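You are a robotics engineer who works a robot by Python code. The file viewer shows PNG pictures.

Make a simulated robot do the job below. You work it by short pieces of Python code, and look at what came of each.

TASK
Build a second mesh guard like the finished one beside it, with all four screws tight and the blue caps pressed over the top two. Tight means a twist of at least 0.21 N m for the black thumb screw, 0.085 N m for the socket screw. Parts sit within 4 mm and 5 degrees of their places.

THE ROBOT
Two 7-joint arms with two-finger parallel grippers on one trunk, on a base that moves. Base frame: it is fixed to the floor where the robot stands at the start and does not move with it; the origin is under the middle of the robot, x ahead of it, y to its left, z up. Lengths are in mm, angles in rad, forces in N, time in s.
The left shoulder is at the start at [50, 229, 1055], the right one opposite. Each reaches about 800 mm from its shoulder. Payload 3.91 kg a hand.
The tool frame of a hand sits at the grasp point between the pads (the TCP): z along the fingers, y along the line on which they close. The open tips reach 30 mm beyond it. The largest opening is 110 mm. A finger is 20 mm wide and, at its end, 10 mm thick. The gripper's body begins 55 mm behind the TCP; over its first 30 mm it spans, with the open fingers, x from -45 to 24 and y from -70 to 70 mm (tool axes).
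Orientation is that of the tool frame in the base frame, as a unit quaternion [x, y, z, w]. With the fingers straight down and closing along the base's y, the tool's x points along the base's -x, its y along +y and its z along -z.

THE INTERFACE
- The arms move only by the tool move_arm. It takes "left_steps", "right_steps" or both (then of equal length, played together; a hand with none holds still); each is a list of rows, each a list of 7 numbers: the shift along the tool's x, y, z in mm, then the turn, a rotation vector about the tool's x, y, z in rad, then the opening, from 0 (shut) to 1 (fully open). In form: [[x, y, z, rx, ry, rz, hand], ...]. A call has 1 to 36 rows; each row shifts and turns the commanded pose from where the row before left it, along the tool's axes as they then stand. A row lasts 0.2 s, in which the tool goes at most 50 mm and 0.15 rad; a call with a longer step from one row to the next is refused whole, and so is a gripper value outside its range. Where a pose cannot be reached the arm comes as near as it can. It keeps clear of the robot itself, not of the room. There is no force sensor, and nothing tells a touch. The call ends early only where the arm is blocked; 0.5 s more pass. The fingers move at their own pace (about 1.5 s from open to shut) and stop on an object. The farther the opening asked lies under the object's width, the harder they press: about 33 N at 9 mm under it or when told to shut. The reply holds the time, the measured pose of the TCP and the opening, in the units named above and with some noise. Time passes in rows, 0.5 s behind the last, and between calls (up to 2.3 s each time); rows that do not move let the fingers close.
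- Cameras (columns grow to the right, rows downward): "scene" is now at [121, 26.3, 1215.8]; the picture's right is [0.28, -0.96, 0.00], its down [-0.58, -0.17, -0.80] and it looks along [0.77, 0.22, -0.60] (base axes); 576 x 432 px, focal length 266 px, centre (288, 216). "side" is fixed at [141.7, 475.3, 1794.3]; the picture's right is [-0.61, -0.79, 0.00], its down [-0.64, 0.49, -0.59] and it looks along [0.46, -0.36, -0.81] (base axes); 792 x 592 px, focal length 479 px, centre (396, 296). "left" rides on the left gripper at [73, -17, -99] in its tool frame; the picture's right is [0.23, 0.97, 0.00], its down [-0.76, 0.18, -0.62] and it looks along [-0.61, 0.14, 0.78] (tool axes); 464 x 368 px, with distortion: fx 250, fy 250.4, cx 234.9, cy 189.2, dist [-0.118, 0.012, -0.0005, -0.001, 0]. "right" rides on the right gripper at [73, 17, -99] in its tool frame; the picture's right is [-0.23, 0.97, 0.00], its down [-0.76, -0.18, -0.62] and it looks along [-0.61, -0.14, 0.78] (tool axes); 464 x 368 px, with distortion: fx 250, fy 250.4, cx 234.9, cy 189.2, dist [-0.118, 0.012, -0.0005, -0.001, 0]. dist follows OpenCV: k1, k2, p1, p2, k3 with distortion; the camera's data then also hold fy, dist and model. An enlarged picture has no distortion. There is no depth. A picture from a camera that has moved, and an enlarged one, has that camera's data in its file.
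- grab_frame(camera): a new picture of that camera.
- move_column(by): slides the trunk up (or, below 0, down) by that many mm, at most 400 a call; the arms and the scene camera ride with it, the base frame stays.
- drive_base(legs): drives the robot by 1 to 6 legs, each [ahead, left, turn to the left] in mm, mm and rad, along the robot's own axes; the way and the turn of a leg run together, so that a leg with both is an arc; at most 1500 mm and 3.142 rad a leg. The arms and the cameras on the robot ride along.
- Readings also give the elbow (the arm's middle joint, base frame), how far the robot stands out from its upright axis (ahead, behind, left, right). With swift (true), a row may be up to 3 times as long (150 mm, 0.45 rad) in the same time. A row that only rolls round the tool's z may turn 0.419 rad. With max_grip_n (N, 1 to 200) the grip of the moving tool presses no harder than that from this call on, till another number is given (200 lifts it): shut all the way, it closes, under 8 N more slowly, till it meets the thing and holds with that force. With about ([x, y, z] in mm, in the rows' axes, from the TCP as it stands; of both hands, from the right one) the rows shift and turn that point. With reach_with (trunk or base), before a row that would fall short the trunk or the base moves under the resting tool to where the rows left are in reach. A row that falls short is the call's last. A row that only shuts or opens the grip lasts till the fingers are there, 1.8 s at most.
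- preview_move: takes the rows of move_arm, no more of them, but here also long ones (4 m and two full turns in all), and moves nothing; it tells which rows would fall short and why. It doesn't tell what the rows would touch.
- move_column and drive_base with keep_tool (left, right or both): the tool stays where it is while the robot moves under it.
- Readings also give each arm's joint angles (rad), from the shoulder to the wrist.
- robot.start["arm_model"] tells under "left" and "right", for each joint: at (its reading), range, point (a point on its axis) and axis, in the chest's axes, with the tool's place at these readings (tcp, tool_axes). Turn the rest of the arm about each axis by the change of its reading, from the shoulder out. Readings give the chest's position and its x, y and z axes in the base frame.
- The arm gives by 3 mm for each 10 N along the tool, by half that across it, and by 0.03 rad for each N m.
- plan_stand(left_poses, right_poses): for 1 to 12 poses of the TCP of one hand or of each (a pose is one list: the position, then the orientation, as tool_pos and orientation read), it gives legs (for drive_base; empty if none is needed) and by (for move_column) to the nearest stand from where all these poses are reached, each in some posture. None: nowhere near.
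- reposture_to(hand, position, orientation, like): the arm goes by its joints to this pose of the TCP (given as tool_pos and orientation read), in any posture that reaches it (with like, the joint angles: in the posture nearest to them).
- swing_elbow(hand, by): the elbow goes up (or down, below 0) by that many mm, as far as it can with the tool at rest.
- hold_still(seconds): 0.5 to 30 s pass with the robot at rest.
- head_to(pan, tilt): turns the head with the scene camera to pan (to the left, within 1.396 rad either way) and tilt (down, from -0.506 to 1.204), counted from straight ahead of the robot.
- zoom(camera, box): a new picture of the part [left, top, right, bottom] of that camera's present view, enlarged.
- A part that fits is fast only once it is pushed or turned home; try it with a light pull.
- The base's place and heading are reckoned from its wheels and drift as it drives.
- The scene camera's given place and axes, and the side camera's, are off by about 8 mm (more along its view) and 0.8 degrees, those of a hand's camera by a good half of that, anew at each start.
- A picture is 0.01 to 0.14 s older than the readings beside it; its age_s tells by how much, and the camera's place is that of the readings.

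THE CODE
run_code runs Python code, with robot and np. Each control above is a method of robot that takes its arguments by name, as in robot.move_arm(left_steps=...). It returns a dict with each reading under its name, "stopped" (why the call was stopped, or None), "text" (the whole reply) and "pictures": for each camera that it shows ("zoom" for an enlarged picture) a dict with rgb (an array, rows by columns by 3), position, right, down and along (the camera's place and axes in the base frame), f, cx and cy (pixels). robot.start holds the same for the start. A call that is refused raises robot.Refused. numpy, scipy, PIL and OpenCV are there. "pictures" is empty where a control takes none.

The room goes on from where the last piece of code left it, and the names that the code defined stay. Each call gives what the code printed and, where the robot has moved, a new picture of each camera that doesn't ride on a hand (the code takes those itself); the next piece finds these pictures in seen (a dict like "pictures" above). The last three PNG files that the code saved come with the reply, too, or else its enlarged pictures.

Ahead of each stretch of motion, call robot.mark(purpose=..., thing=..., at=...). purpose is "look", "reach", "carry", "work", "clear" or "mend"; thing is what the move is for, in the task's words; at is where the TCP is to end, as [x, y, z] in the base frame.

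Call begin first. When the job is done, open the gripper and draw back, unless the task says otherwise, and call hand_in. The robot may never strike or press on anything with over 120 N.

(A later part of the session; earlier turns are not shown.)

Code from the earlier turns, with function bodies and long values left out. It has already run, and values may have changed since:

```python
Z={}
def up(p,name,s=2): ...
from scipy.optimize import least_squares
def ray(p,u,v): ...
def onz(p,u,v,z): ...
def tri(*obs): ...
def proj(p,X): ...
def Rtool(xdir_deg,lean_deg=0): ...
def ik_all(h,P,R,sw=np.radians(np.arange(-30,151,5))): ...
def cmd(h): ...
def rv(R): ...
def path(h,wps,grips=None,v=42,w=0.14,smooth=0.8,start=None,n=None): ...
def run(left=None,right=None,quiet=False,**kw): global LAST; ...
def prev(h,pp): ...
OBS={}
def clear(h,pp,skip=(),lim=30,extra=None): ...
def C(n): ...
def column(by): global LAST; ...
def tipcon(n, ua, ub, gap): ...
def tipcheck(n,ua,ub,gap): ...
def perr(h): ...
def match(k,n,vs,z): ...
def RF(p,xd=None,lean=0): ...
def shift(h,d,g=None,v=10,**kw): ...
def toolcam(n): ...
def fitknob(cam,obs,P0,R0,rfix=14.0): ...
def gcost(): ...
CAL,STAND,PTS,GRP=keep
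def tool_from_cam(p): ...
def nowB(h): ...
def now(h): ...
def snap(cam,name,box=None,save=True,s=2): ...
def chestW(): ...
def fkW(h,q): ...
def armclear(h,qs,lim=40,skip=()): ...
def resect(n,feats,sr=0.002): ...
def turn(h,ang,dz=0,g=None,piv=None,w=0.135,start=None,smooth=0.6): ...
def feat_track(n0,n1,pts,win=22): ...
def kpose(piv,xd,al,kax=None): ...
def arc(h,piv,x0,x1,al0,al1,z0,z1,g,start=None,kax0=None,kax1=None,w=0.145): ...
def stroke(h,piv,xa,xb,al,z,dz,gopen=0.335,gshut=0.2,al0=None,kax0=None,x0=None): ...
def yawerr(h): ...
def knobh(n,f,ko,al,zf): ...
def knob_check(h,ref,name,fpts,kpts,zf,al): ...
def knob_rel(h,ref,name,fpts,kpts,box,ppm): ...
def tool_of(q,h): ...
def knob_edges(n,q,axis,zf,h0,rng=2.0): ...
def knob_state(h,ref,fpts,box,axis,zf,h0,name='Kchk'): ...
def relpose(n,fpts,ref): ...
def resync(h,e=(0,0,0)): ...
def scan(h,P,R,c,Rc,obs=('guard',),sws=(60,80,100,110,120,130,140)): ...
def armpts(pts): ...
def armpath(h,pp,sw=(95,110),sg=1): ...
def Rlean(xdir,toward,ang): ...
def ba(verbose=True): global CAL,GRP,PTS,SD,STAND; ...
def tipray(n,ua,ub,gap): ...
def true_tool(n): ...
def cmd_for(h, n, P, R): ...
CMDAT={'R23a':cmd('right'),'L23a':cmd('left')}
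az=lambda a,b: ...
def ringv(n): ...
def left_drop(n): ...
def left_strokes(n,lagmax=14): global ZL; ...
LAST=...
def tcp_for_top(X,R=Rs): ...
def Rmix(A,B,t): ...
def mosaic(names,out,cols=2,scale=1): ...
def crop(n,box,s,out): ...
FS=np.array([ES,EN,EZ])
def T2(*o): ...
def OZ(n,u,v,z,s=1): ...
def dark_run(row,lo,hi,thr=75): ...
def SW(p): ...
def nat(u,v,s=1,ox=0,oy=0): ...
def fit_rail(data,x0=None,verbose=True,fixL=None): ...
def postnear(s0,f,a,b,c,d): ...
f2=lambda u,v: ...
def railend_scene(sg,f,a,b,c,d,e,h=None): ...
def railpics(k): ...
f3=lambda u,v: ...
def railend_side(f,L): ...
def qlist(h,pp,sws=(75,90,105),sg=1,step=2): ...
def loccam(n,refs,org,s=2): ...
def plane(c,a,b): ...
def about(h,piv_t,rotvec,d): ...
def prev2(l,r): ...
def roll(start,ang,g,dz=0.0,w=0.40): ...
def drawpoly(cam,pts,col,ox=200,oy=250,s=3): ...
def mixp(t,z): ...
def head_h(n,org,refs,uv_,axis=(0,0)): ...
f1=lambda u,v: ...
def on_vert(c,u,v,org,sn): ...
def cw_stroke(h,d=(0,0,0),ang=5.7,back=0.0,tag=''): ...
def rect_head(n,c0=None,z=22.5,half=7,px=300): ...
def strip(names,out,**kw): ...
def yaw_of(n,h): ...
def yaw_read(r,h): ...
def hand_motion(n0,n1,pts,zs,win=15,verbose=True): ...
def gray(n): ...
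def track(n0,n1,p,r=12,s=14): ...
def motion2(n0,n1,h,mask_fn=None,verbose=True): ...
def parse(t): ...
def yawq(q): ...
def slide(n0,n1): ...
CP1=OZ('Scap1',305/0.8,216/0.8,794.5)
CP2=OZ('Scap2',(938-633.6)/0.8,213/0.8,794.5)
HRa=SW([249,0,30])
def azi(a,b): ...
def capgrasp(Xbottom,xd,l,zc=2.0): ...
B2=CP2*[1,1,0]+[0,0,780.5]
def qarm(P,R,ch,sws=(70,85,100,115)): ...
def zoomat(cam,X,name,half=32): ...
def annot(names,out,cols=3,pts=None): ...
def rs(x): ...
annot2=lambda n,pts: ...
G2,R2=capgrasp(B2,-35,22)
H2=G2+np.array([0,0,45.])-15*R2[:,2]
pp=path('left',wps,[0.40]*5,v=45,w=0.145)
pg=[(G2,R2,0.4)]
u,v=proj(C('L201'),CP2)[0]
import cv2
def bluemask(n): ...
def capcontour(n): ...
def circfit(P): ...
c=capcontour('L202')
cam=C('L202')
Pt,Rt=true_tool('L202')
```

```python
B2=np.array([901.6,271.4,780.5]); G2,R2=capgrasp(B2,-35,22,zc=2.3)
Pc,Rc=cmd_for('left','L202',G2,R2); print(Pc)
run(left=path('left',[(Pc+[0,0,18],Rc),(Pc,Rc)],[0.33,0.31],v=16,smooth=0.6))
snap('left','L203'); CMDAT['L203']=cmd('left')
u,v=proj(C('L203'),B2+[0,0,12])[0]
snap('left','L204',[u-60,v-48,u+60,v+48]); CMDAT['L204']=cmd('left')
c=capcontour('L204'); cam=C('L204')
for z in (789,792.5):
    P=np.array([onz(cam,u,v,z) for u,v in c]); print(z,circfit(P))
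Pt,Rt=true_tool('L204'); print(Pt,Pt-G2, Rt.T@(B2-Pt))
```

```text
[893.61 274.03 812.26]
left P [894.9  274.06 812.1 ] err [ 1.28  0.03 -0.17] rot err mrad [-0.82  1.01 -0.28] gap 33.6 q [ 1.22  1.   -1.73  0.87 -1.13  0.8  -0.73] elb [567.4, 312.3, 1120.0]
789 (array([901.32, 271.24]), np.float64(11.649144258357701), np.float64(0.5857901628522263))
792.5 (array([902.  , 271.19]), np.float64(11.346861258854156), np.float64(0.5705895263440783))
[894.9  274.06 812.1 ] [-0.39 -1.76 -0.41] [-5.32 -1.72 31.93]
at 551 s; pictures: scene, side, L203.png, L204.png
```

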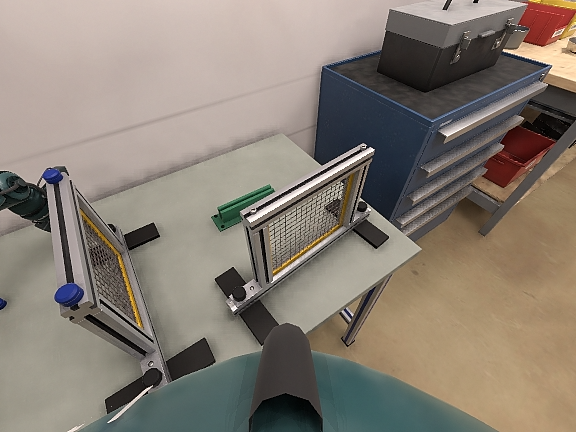

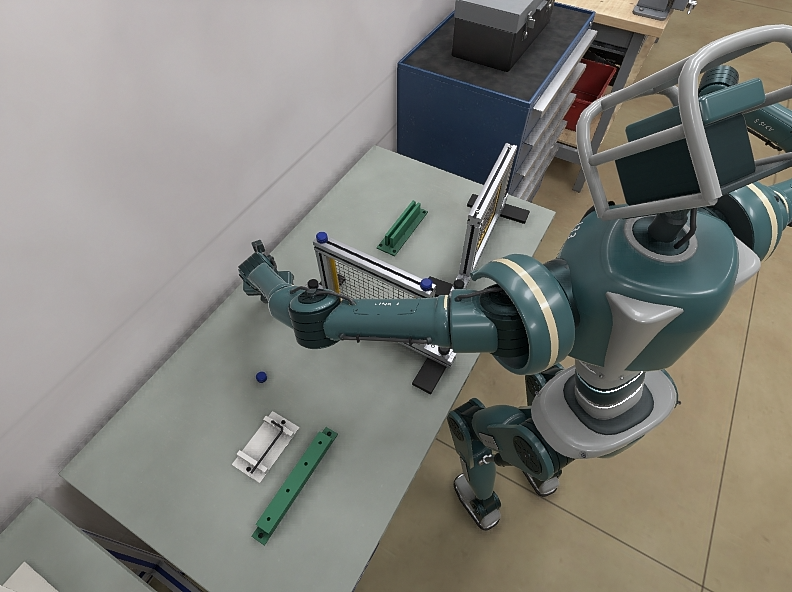

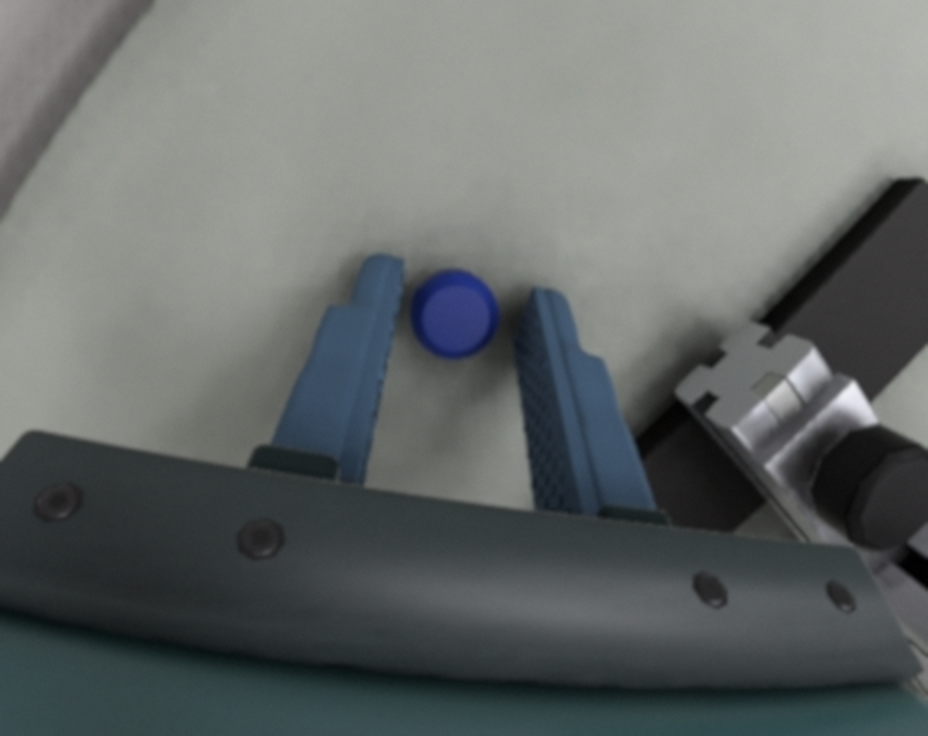

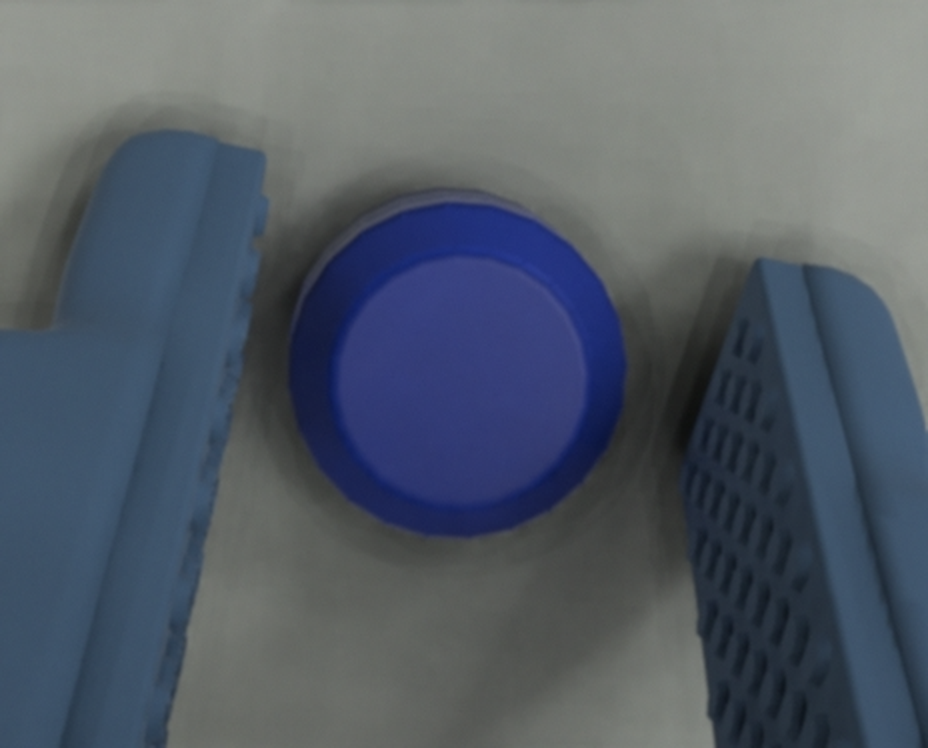

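```python
from scipy.ndimage import map_coordinates, gaussian_filter
def radial_edges(n,c0,r0,r1,chan,sign,angs=np.arange(0,360,5),sig=0.8):
    a=Z[n]['rgb'].astype(float); im=gaussian_filter(a@np.array(chan,float),sig); out=[]
    rr=np.arange(r0,r1,0.25)
    for t in np.radians(angs):
        u=c0[0]+rr*np.cos(t); v=c0[1]+rr*np.sin(t); p=map_coordinates(im,[v,u],order=1); g=sign*np.gradient(p); i=np.argmax(g); out.append((u[i],v[i],g[i]))
    return np.array(out)
res={}
for n,ct,rt,cr,rr_ in [('L202',(229.5,200),66,(227.5,196),91),('L204',(231,191),62,(229,185),84)]:
    cam=C(n); print(n,cam['f'],cam['position'])
    top=radial_edges(n,ct,rt-8,rt+8,(1,1,0),-1)
    rim=radial_edges(n,cr,rr_-8,rr_+8,(1,1,-1.2),1)
    res[n]=(top,rim)
    for z in (789,792,795):
        print(z,'top',circfit(np.array([onz(cam,u,v,z) for u,v,_ in top])),'rim',circfit(np.array([onz(cam,u,v,z) for u,v,_ in rim])))
```

```text
L202 1428.0 [925.29 274.34 983.18]
789 top (array([900.8 , 271.32]), np.float64(8.887001551592776), np.float64(0.06748413336854037)) rim (array([901.28, 271.43]), np.float64(12.124515682970717), np.float64(0.032974327358171504))
792 top (array([901.18, 271.37]), np.float64(8.749698208119574), np.float64(0.0664415098150159)) rim (array([901.65, 271.48]), np.float64(11.937193048823117), np.float64(0.03246487708224313))
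795 top (array([901.56, 271.41]), np.float64(8.612394864779114), np.float64(0.06539888626145658)) rim (array([902.02, 271.52]), np.float64(11.749870414619648), np.float64(0.03195542680632283))
L204 949.2 [927.56 269.53 923.88]
789 top (array([900.73, 271.78]), np.float64(8.961758805660347), np.float64(0.056840145073197186)) rim (array([901.45, 271.77]), np.float64(12.113929154522493), np.float64(0.045717208440722475))
792 top (array([901.33, 271.73]), np.float64(8.762431791577113), np.float64(0.0555759092634704)) rim (array([902.03, 271.72]), np.float64(11.844491717047697), np.float64(0.04470036845982718))
795 top (array([901.93, 271.68]), np.float64(8.563104777378047), np.float64(0.0543116734537677)) rim (array([902.61, 271.67]), np.float64(11.575054279645963), np.float64(0.04368352847891278))
at 551 s; pictures: none, as the robot has not moved
```

```python
snap('scene','C92',save=False)
def zat(X,name,half,cam='scene',ref='C92'):
    u,v=proj(C(ref),X)[0]; return snap(cam,name,[max(0,u-half),v-half*0.75,max(0,u-half)+2*half,v+half*0.75],save=False)
zat(PTS['capFar']-[0,0,4],'C93',18); zat(PTS['capNear']-[0,0,4],'C94',22); zat(CP1-[0,0,5],'C95',12)
snap('side','S301',[248,367,275,387],save=False)
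mosaic(['C93','C94','C95','S301'],'m.png',2)
for n in ['C93','C94','C95','S301']: print(n,C(n)['f'],C(n)['position'],Z[n]['rgb'].shape)
```

```text
C93 4254.6 [ 372.15 -141.96 1333.97] (432, 576, 3)
C94 3481.1 [ 372.15 -141.96 1333.97] (432, 576, 3)
C95 4254.6 [ 372.15 -141.96 1333.97] (432, 576, 3)
S301 7664.6 [ 142.33  471.7  1800.7 ] (592, 792, 3)
at 551 s; pictures: m.png
```

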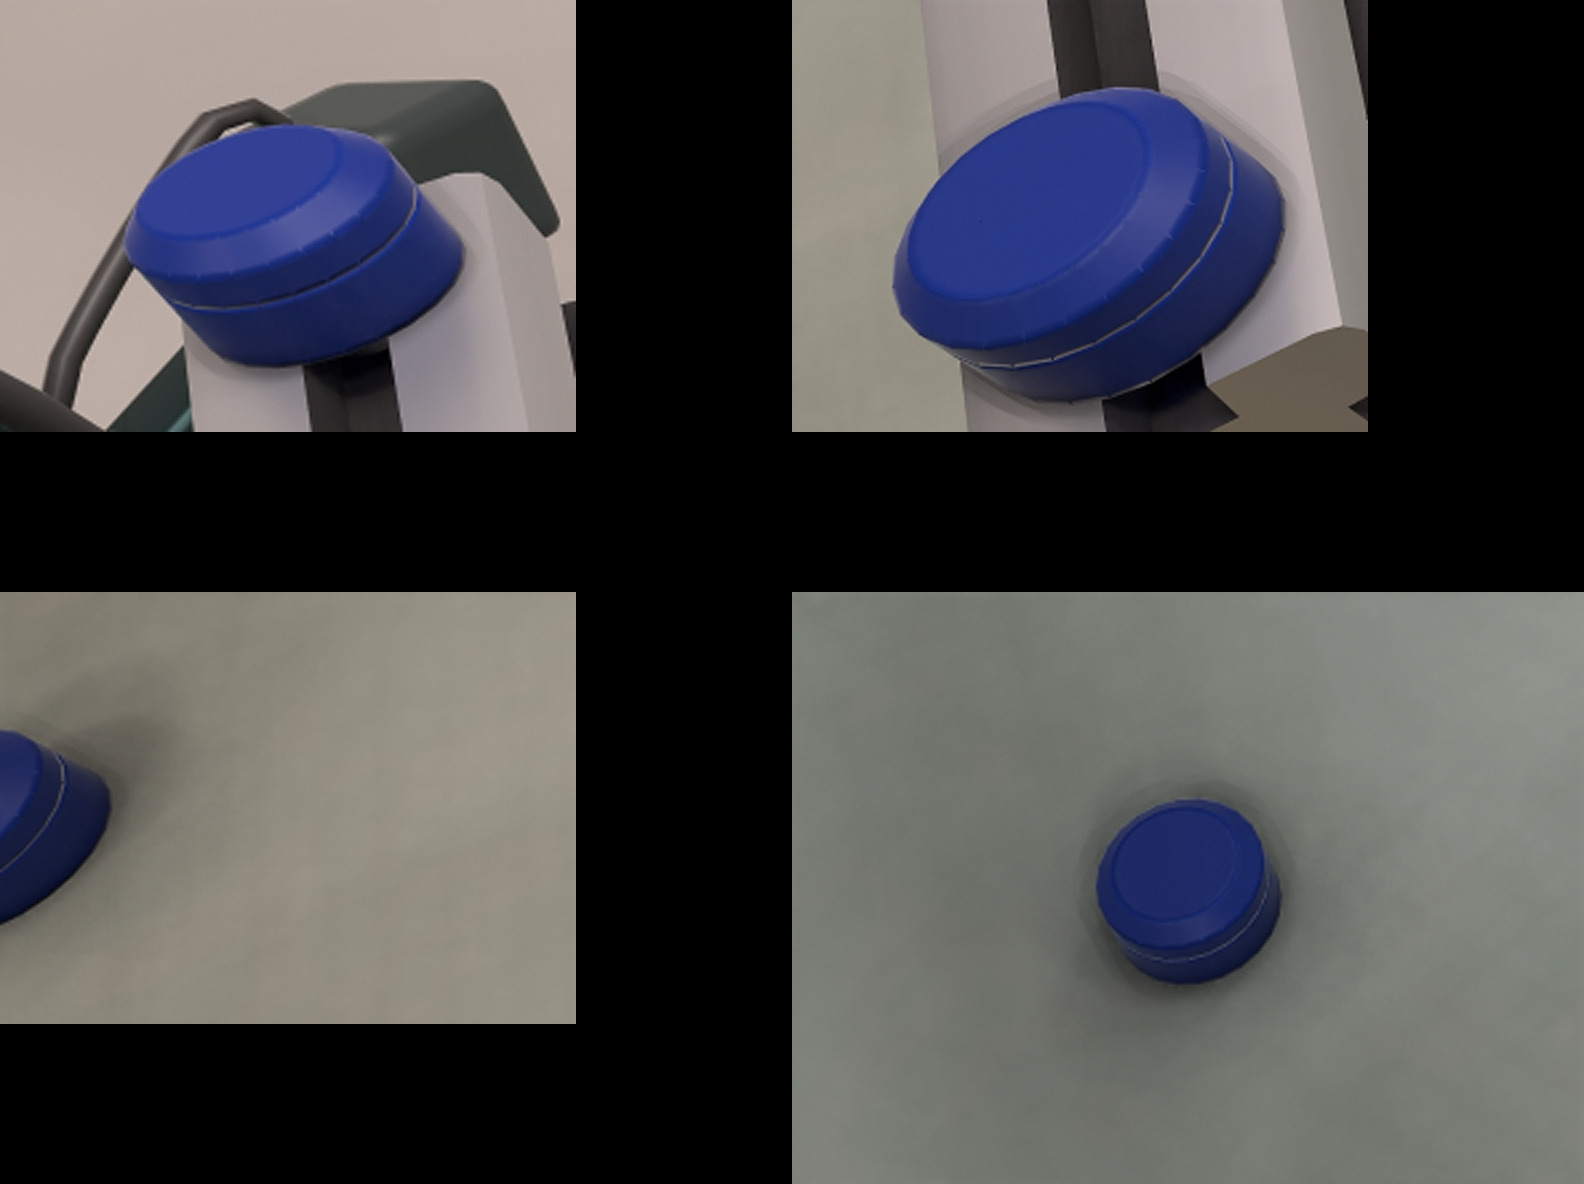

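```python
cam=C('C93')
cir={'bot':[(463,255),(440,300),(390,337),(330,360),(270,366),(230,358)],'seam':[(417,200),(400,235),(350,270),(290,296),(230,308),(185,305)],'rim':[(395,175),(375,215),(330,243),(275,267),(220,280),(165,280),(133,260)],'top':[(338,155),(320,190),(272,220),(220,236),(170,238),(138,215),(190,150),(280,126)]}
def rs(x):
    r=[]
    for k,z,rad in (('bot',0,x[2]),('seam',x[4],x[2]),('rim',x[5],x[2]),('top',x[6],x[3])):
        for u,v in cir[k]:
            P=onz(cam,u,v,1039.2+z); r.append(np.hypot(P[0]-x[0],P[1]-x[1])-rad)
    return np.array(r)
sol=least_squares(rs,[783,173,12,8.7,7,11,14]); print(sol.x,np.abs(sol.fun).max())
```

```text
[781.86 173.9   11.73   9.07   8.    11.45  14.92] 0.5667681569899905
at 551 s; pictures: none, as the robot has not moved
```

```python
P,R=cmd('left')
run(left=[(P,R,0.0)],max_grip_n=200)
BC=[175,112,295,208]
snap('left','L205',BC); CMDAT['L205']=cmd('left')
robot.mark(purpose='carry',thing='blue cap',at=[float(x) for x in capgrasp(HRa,-50,22,2.3)[0]])
run(left=path('left',[(H2,R2)],0.0,v=25,smooth=0.5))
snap('left','L206',BC); CMDAT['L206']=cmd('left')
```

```text
left P [894.91 274.16 812.19] err [ 1.3   0.13 -0.07] rot err mrad [-0.84  0.91 -0.26] gap 22.2 q [ 1.22  1.   -1.73  0.87 -1.13  0.8  -0.73] elb [565.5, 311.1, 1121.2]
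left P [893.34 276.38 872.95] err [ 1.62 -1.72  1.84] rot err mrad [1.44 2.44 1.74] gap 22.2 q [ 1.36  1.1  -1.74  1.02 -1.23  0.89 -0.62] elb [552.4, 332.0, 1148.5]
at 553 s; pictures: scene, side, L205.png, L206.png
```

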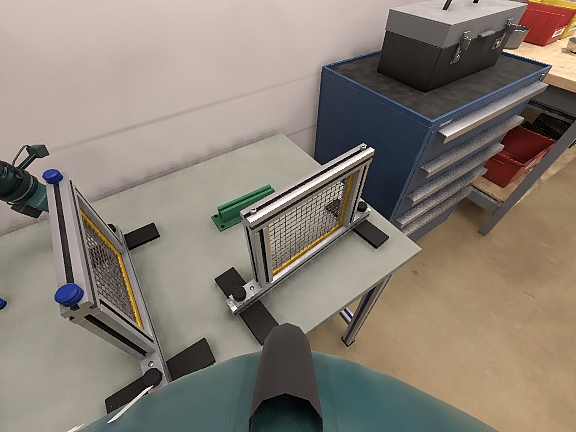

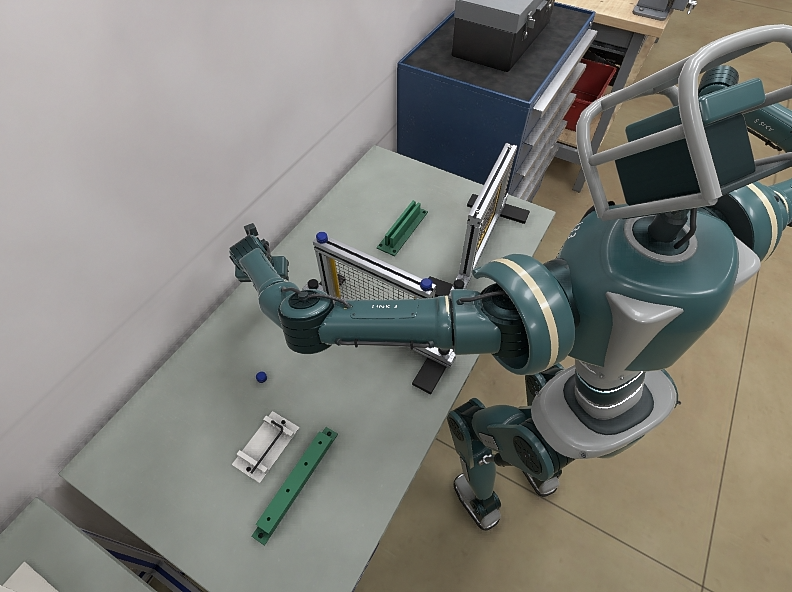

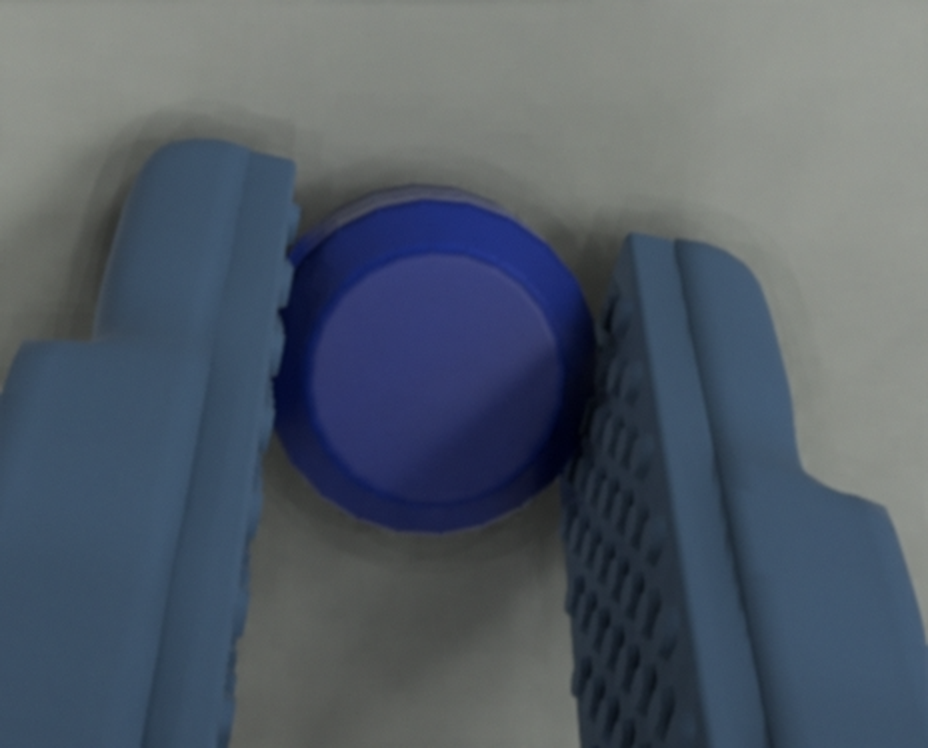

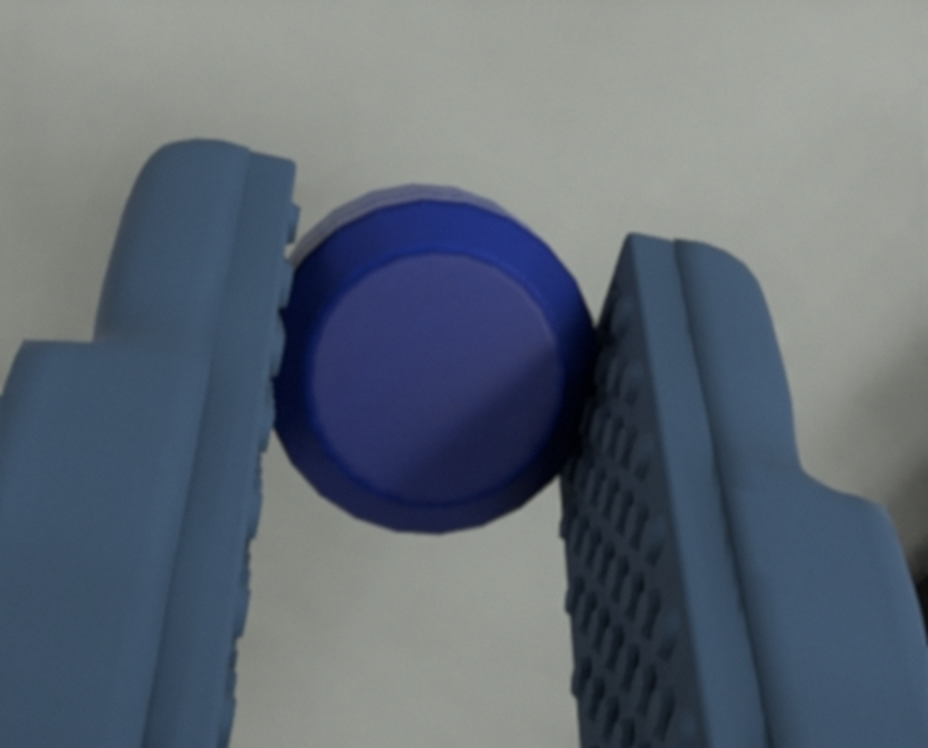

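```python
def capintool(n,ct,rt,cr,rr_,Rg,angs_rim):
    cam=toolcam(n); upv=Rg.T@np.array([0,0,1.])
    top=radial_edges(n,ct,rt-6,rt+6,(1,1,0),-1); rim=radial_edges(n,cr,rr_-6,rr_+6,(1,1,-1.2),1,angs=angs_rim)
    def onpl(u,v,c,nn):
        o,d=ray(cam,u,v); return o+d*((c-o)@nn)/(d@nn)
    def rs(x):
        c=x[:3]; r=[np.linalg.norm(onpl(u,v,c+upv*11.6,upv)-c-upv*11.6)-12.0 for u,v,_ in rim]
        return np.array(r)
    s=least_squares(rs,[-5,0,32.],loss='soft_l1',f_scale=0.1); c=s.x
    def rs2(x):
        cc=c+upv*15+np.array([x[0],x[1],0]); cc=cc-upv*((cc-c)@upv-15)
        return np.array([np.linalg.norm(onpl(u,v,cc,upv)-cc)-x[2] for u,v,_ in top])
    s2=least_squares(rs2,[0,0,8.7],loss='soft_l1',f_scale=0.1)
    print(n,'bottom centre in tool',c,'rms',np.std(s.fun).round(3),'top off',s2.x)
    return c
ar=np.r_[np.arange(45,150,4),np.arange(235,330,4)]
cb4=capintool('L204',(231,191),62,(229,185),84,true_tool('L204')[1],np.arange(0,360,5))
cb5=capintool('L205',(218,188),62,(217,183),84,true_tool('L204')[1],ar)
cb6=capintool('L206',(218,189),62,(217,183),84,true_tool('L204')[1],ar)
UPT=true_tool('L204')[1].T@np.array([0,0,1.]); print(UPT)
CB=cb6
def capat(X,xd,l=22):
    R=Rtool(xd,-l); return np.array(X)-R@CB,R
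GR,RR=capat(HRa,-55)
HV=GR+[0,0,6+12.]
wps=[((862,298,985),R2),((815,270,1140),Rtool(-38,-22)),((775,60,1160),Rtool(-44,-22)),((755,-230,1135),Rtool(-52,-22)),(HV+[0,0,18],RR),(HV,RR)]
pp=path('left',wps,0.0,v=45,w=0.14); print(len(pp),GR)
capp=CB+np.array([[x,y,z] for x in(-12,12) for y in(-12,12) for z in(0,15)])@np.array([np.cross([0,1,0],UPT),[0,1,0],UPT])
clear('left',pp,lim=60,extra=capp)
for sw in [(70,),(100,),(115,)]: armpath('left',pp,sw=sw)
qlist('left',pp,sws=(70,100),step=3)
r=prev('left',pp)
```

```text
L204 bottom centre in tool [-6.13 -2.06 33.59] rms 0.045 top off [0.   0.06 8.65]
L205 bottom centre in tool [-6.29 -0.14 33.84] rms 0.05 top off [-0.02  0.07  8.68]
L206 bottom centre in tool [-6.15 -0.19 33.55] rms 0.086 top off [0.03 0.07 8.64]
[ 0.37  0.   -0.93]
25 [ 753.76 -357.22 1072.61]
clear {('fing', 'table'): (57.2, 0), ('held', 'table'): (55.4, 0), ('held', 'guard'): (59.8, 9), ('fing', 'toprail'): (19.8, 24), ('held', 'toprail'): (18.0, 24), ('fing', 'panel'): (45.2, 24), ('held', 'panel'): (43.8, 24), ('held', 'postR'): (48.0, 24), ('fing', 'postR'): (49.8, 24)}
arm clear {}
arm clear {}
arm clear {}
0 [891. 278. 873.] 70 [ 0.8  1.  -0.7  1.  -1.8  1.2 -0.6] | 100 [ 1.3  1.1 -1.6  1.  -1.3  0.9 -0.6]
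3 [868. 292. 963.] 70 [ 0.8  1.2 -0.6  1.2 -1.7  1.4 -0.5] | 100 [ 1.6  1.3 -1.8  1.2 -1.3  1.1 -0.5]
6 [ 831.  279. 1086.] 70 [ 1.2  1.3 -0.8  1.4 -1.6  1.6 -0.4] | 100 [ 2.5  1.3 -2.5  1.4 -1.2  1.2 -0.4] | 100 [-0.6  1.9  0.6  1.4 -1.2  1.2 -0.4]
9 [ 801.  196. 1147.] 70 [ 1.5  1.3 -1.   1.6 -1.5  1.7 -0.1] | 100 [ 2.7  1.2 -2.5  1.6 -1.1  1.3 -0.2] | 100 [-0.5  1.9  0.6  1.6 -1.1  1.3 -0.2]
12 [ 778.   67. 1158.] 70 [ 1.5  1.1 -1.   1.8 -1.5  1.7  0.2] | 100 [ 2.4  1.1 -2.1  1.8 -1.2  1.3  0.1] | 100 [-0.8  2.1  1.   1.8 -1.2  1.3  0.1]
15 [ 766.  -64. 1149.] 70 [ 1.5  0.7 -1.1  1.8 -1.7  1.7  0.4] | 100 [ 2.1  0.8 -1.8  1.8 -1.3  1.3  0.4] | 100 [-1.1  2.4  1.4  1.8 -1.3  1.3  0.4]
18 [ 758. -194. 1138.] 70 [ 1.5  0.4 -1.1  1.6 -1.8  1.7  0.5] | 100 [ 1.9  0.4 -1.6  1.6 -1.4  1.3  0.5]
21 [ 754. -321. 1114.] 70 [ 1.5 -0.  -1.2  1.2 -1.9  1.6  0.4] | 100 [ 1.8  0.  -1.6  1.2 -1.5  1.3  0.5]
24 [ 754. -357. 1091.] 70 [ 1.5 -0.1 -1.2  1.1 -1.9  1.5  0.4] | 100 [ 1.8 -0.1 -1.6  1.1 -1.5  1.3  0.4]
every row is in reach
at 553 s; pictures: scene, side
```

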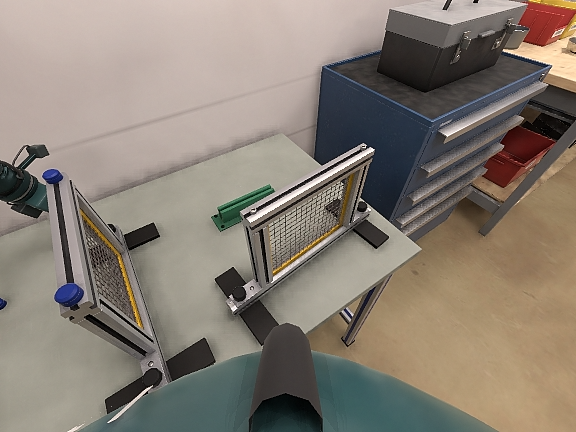

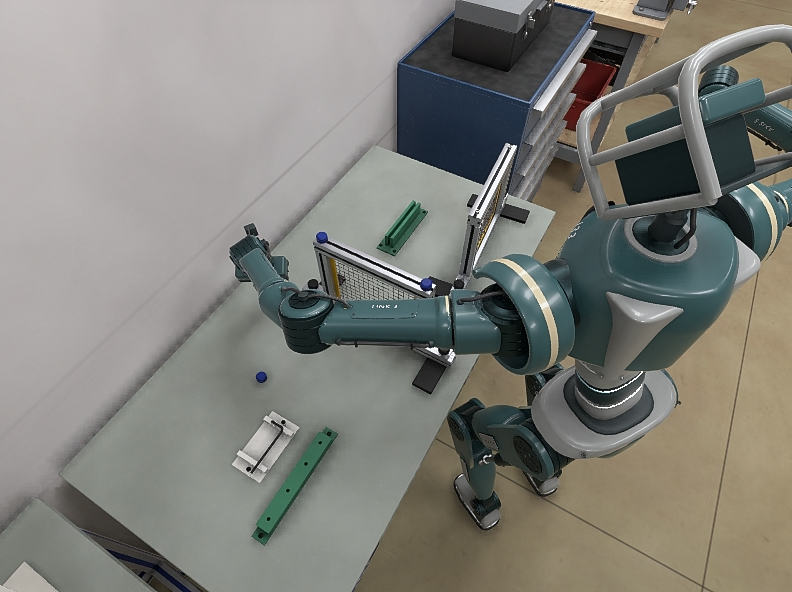

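```python
robot.mark(purpose='carry',thing='blue cap',at=[float(x) for x in GR])
run(left=pp)
snap('scene','C96',save=False)
zat(HRa+[0,0,12],'C97',24,ref='C96')
snap('left','L207',BC,save=False); CMDAT['L207']=cmd('left')
snap('left','L208',save=False)
snap('right','R207',save=False)
print(proj(C('R207'),HRa))
mosaic(['C97','L207','L208','R207'],'m.png',2,1.5)
```

```text
left P [ 754.66 -356.22 1090.81] err [0.9  0.99 0.2 ] rot err mrad [-0.71  1.77  3.35] gap 22.2 q [ 1.77 -0.09 -1.62  1.09 -1.52  1.26  0.43] elb [636.6, -3.0, 1249.1]
[[101.54 300.35]]
at 558 s; pictures: scene, side, m.png
```

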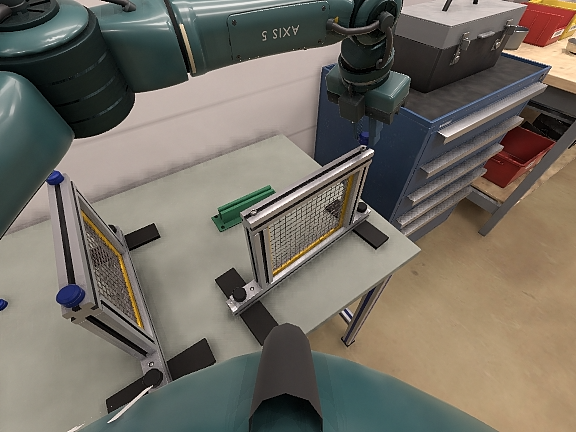

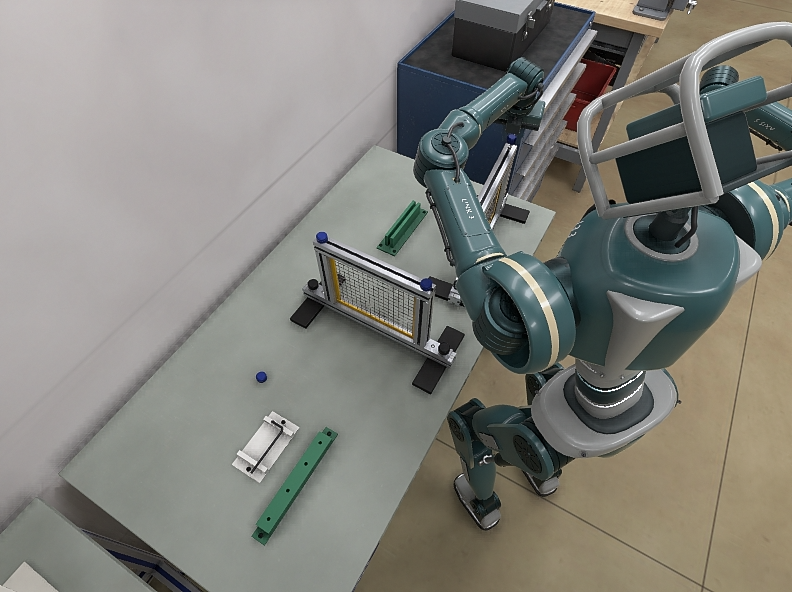

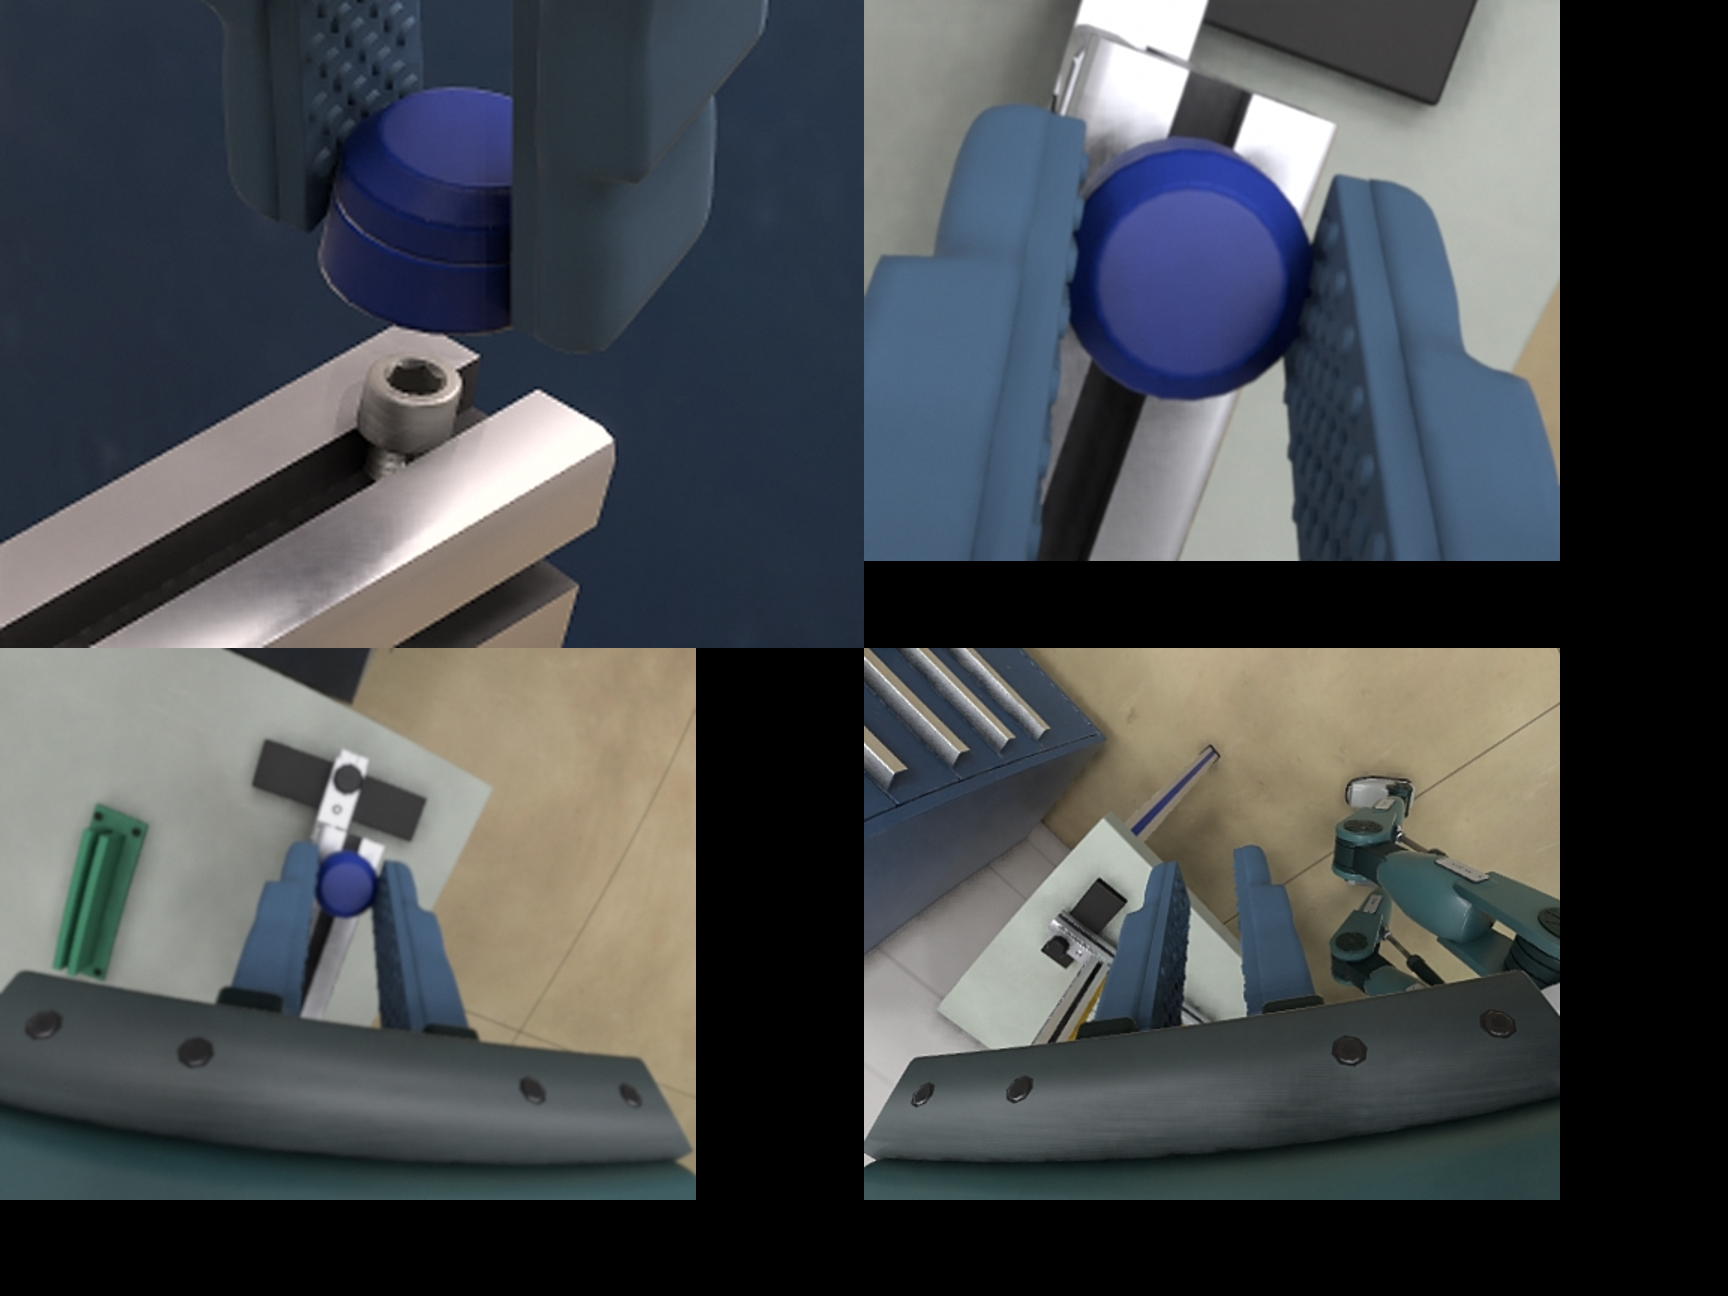

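```python
up(Z['C97'],'a.png',2); 
snap('left','L209',[195,108,275,172]); CMDAT['L209']=cmd('left')
snap('side','S302',[492,122,536,155])
```

```text
at 558 s; pictures: a.png, L209.png, S302.png
```

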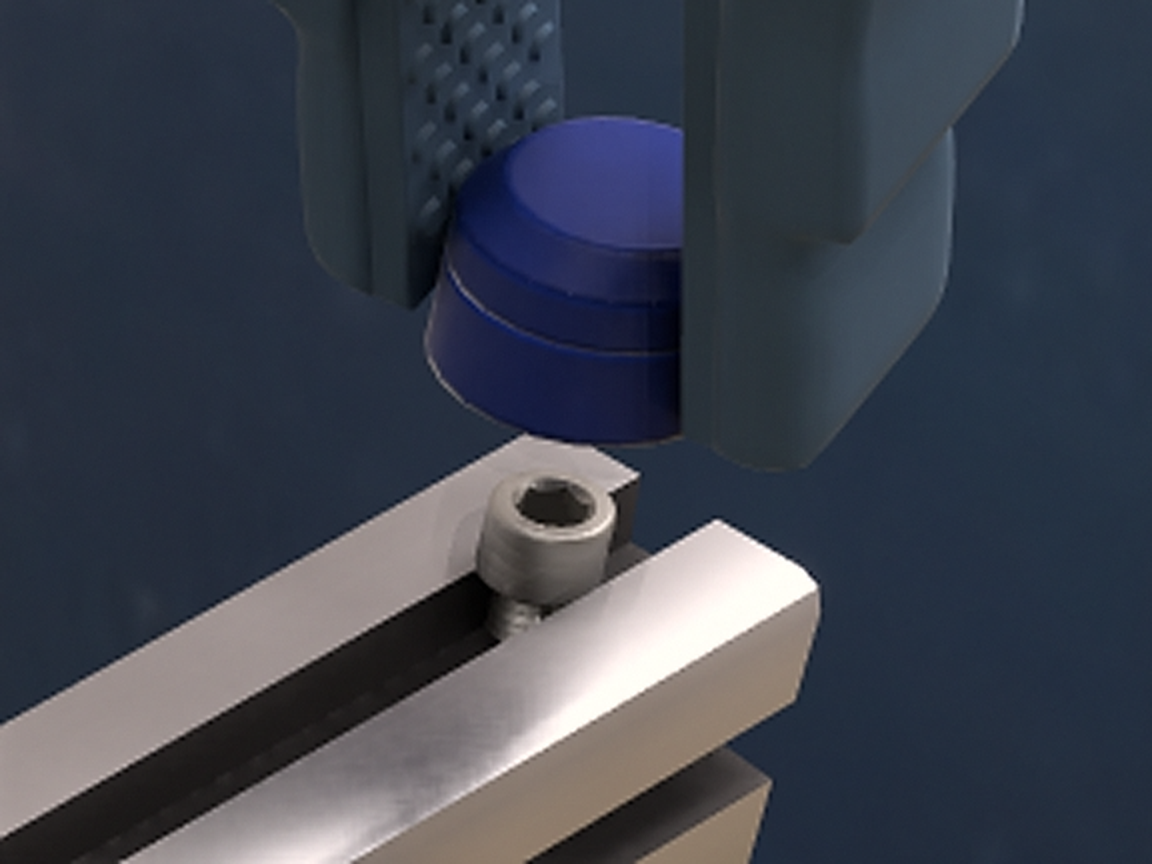

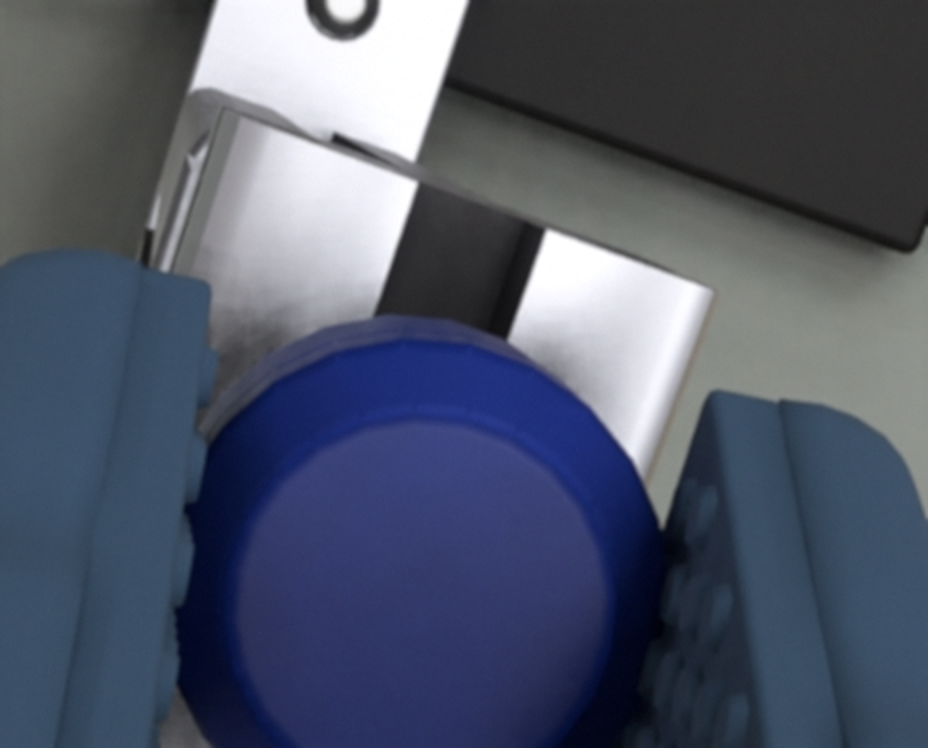

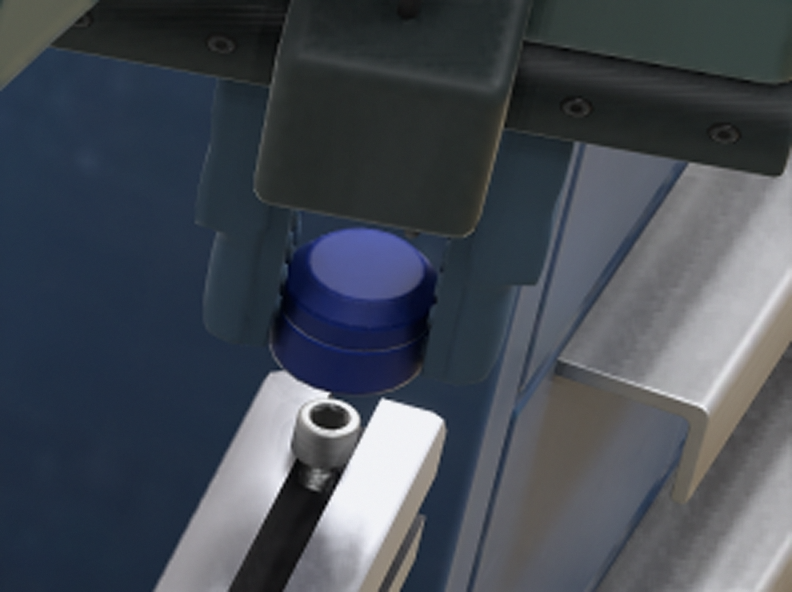

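```python
org=HRa.copy()  # screw axis at rail top; rail end about s=+15.8
def circ_res(c,pts,s,ctr,r):
    out=[]
    for u,v in pts:
        P=onz(c,*nat(u,v,s),ctr[2]); out.append(np.hypot(*(P-ctr)[:2])-r)
    return out
A_=[15.8,-0.5+4,0];B_=[15.8,-0.5-4,0]
cS=loccam('C97',[(A_,(639,476)),(B_,(716,519))],org,2)
cL=loccam('L209',[(A_,(417,181)),(B_,(544,229))],org,2)
cD=loccam('S302',[(B_,(384,399))],org,1)
hS=FS@(onz(cS,*nat(555,503,2),org[2]+6)-org); hD=FS@(onz(cD,328,416,org[2]+6)-org); print('head',hS,hD, FS@(tri((cS,*nat(555,503,2)),(cD,328,416))[0]-org))
botS=[(426,345),(436,377),(470,406),(520,430),(570,442),(620,445),(675,438)]
seamS=[(447,270),(480,305),(530,334),(580,349),(630,353),(675,351)]
topS=[(511,170),(530,215),(575,241),(630,250),(675,247),(530,135),(570,118),(620,116),(675,127)]
topL=[(236,600),(262,505),(330,440),(420,421),(510,441),(580,505),(609,600),(590,690),(262,705)]
topD=[(310,258),(330,235),(366,228),(405,242),(422,270),(402,294),(366,299),(328,286)]
botD=[(271,345),(285,372),(315,389),(350,395),(385,391),(415,377)]
def fitcap(obs):
    def rs(x):
        c=org+x@FS; r=[]
        for cam,pts,s,z,rad in obs: r+=circ_res(cam,pts,s,c+[0,0,z],rad)
        return np.array(r)
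    s=least_squares(rs,[0,0,18.]); print('cap bottom centre (s,n,z)',s.x,'max res',np.abs(s.fun).max()); return s.x
fitcap([(cS,botS,2,0,12),(cS,seamS,2,8,12),(cS,topS,2,15,8.7),(cL,topL,2,15,8.7)])
fitcap([(cL,topL,2,15,8.7),(cD,topD,1,15,8.7),(cD,botD,1,0,12)])
fitcap([(cS,botS,2,0,12),(cS,seamS,2,8,12),(cS,topS,2,15,8.7),(cD,topD,1,15,8.7),(cD,botD,1,0,12)])
Pt,Rt=true_tool('L209'); print('by readings',FS@(Pt+Rt@CB-org))
```

```text
C97 shift mm [0.48 0.15] res mm 0.1
L209 shift mm [-1.64  1.02] res mm 0.21
S302 shift mm [ 0.12 -0.93] res mm 0.0
head [0.01 0.33 6.  ] [-0.09  1.08  6.  ] [1.6  1.34 4.76]
cap bottom centre (s,n,z) [-1.17  0.21 19.76] max res 0.894926723394402
cap bottom centre (s,n,z) [-1.17  0.35 19.8 ] max res 0.43050491112004785
cap bottom centre (s,n,z) [-0.56  0.62 19.32] max res 0.8888499289343947
by readings [-0.46  1.22 18.19]
at 558 s; pictures: none, as the robot has not moved
```

```python
robot.mark(purpose='carry',thing='blue cap',at=[float(x) for x in GR])
shift('left',np.array([1.1,0.3,-11.5])@FS,v=5)
BS=[0,0,0,0]; u,v=proj(C('C96'),HRa+[0,0,12])[0]; BS=[u-24,v-18,u+24,v+18]; BLz=[195,100,275,164]; BD=[492,122,536,155]
snap('scene','C98',BS,save=False); up(Z['C98'],'a.png',2)
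snap('left','L210',BLz); CMDAT['L210']=cmd('left')
snap('side','S303',BD)
```

```text
left P [ 756.43 -357.66 1078.92] err [ 1.89  0.39 -0.19] rot err mrad [0.14 1.86 4.23] gap 22.2 q [ 1.76 -0.09 -1.63  1.08 -1.53  1.24  0.43] elb [637.9, -4.9, 1242.3]
at 559 s; pictures: scene, side, a.png, L210.png, S303.png
```

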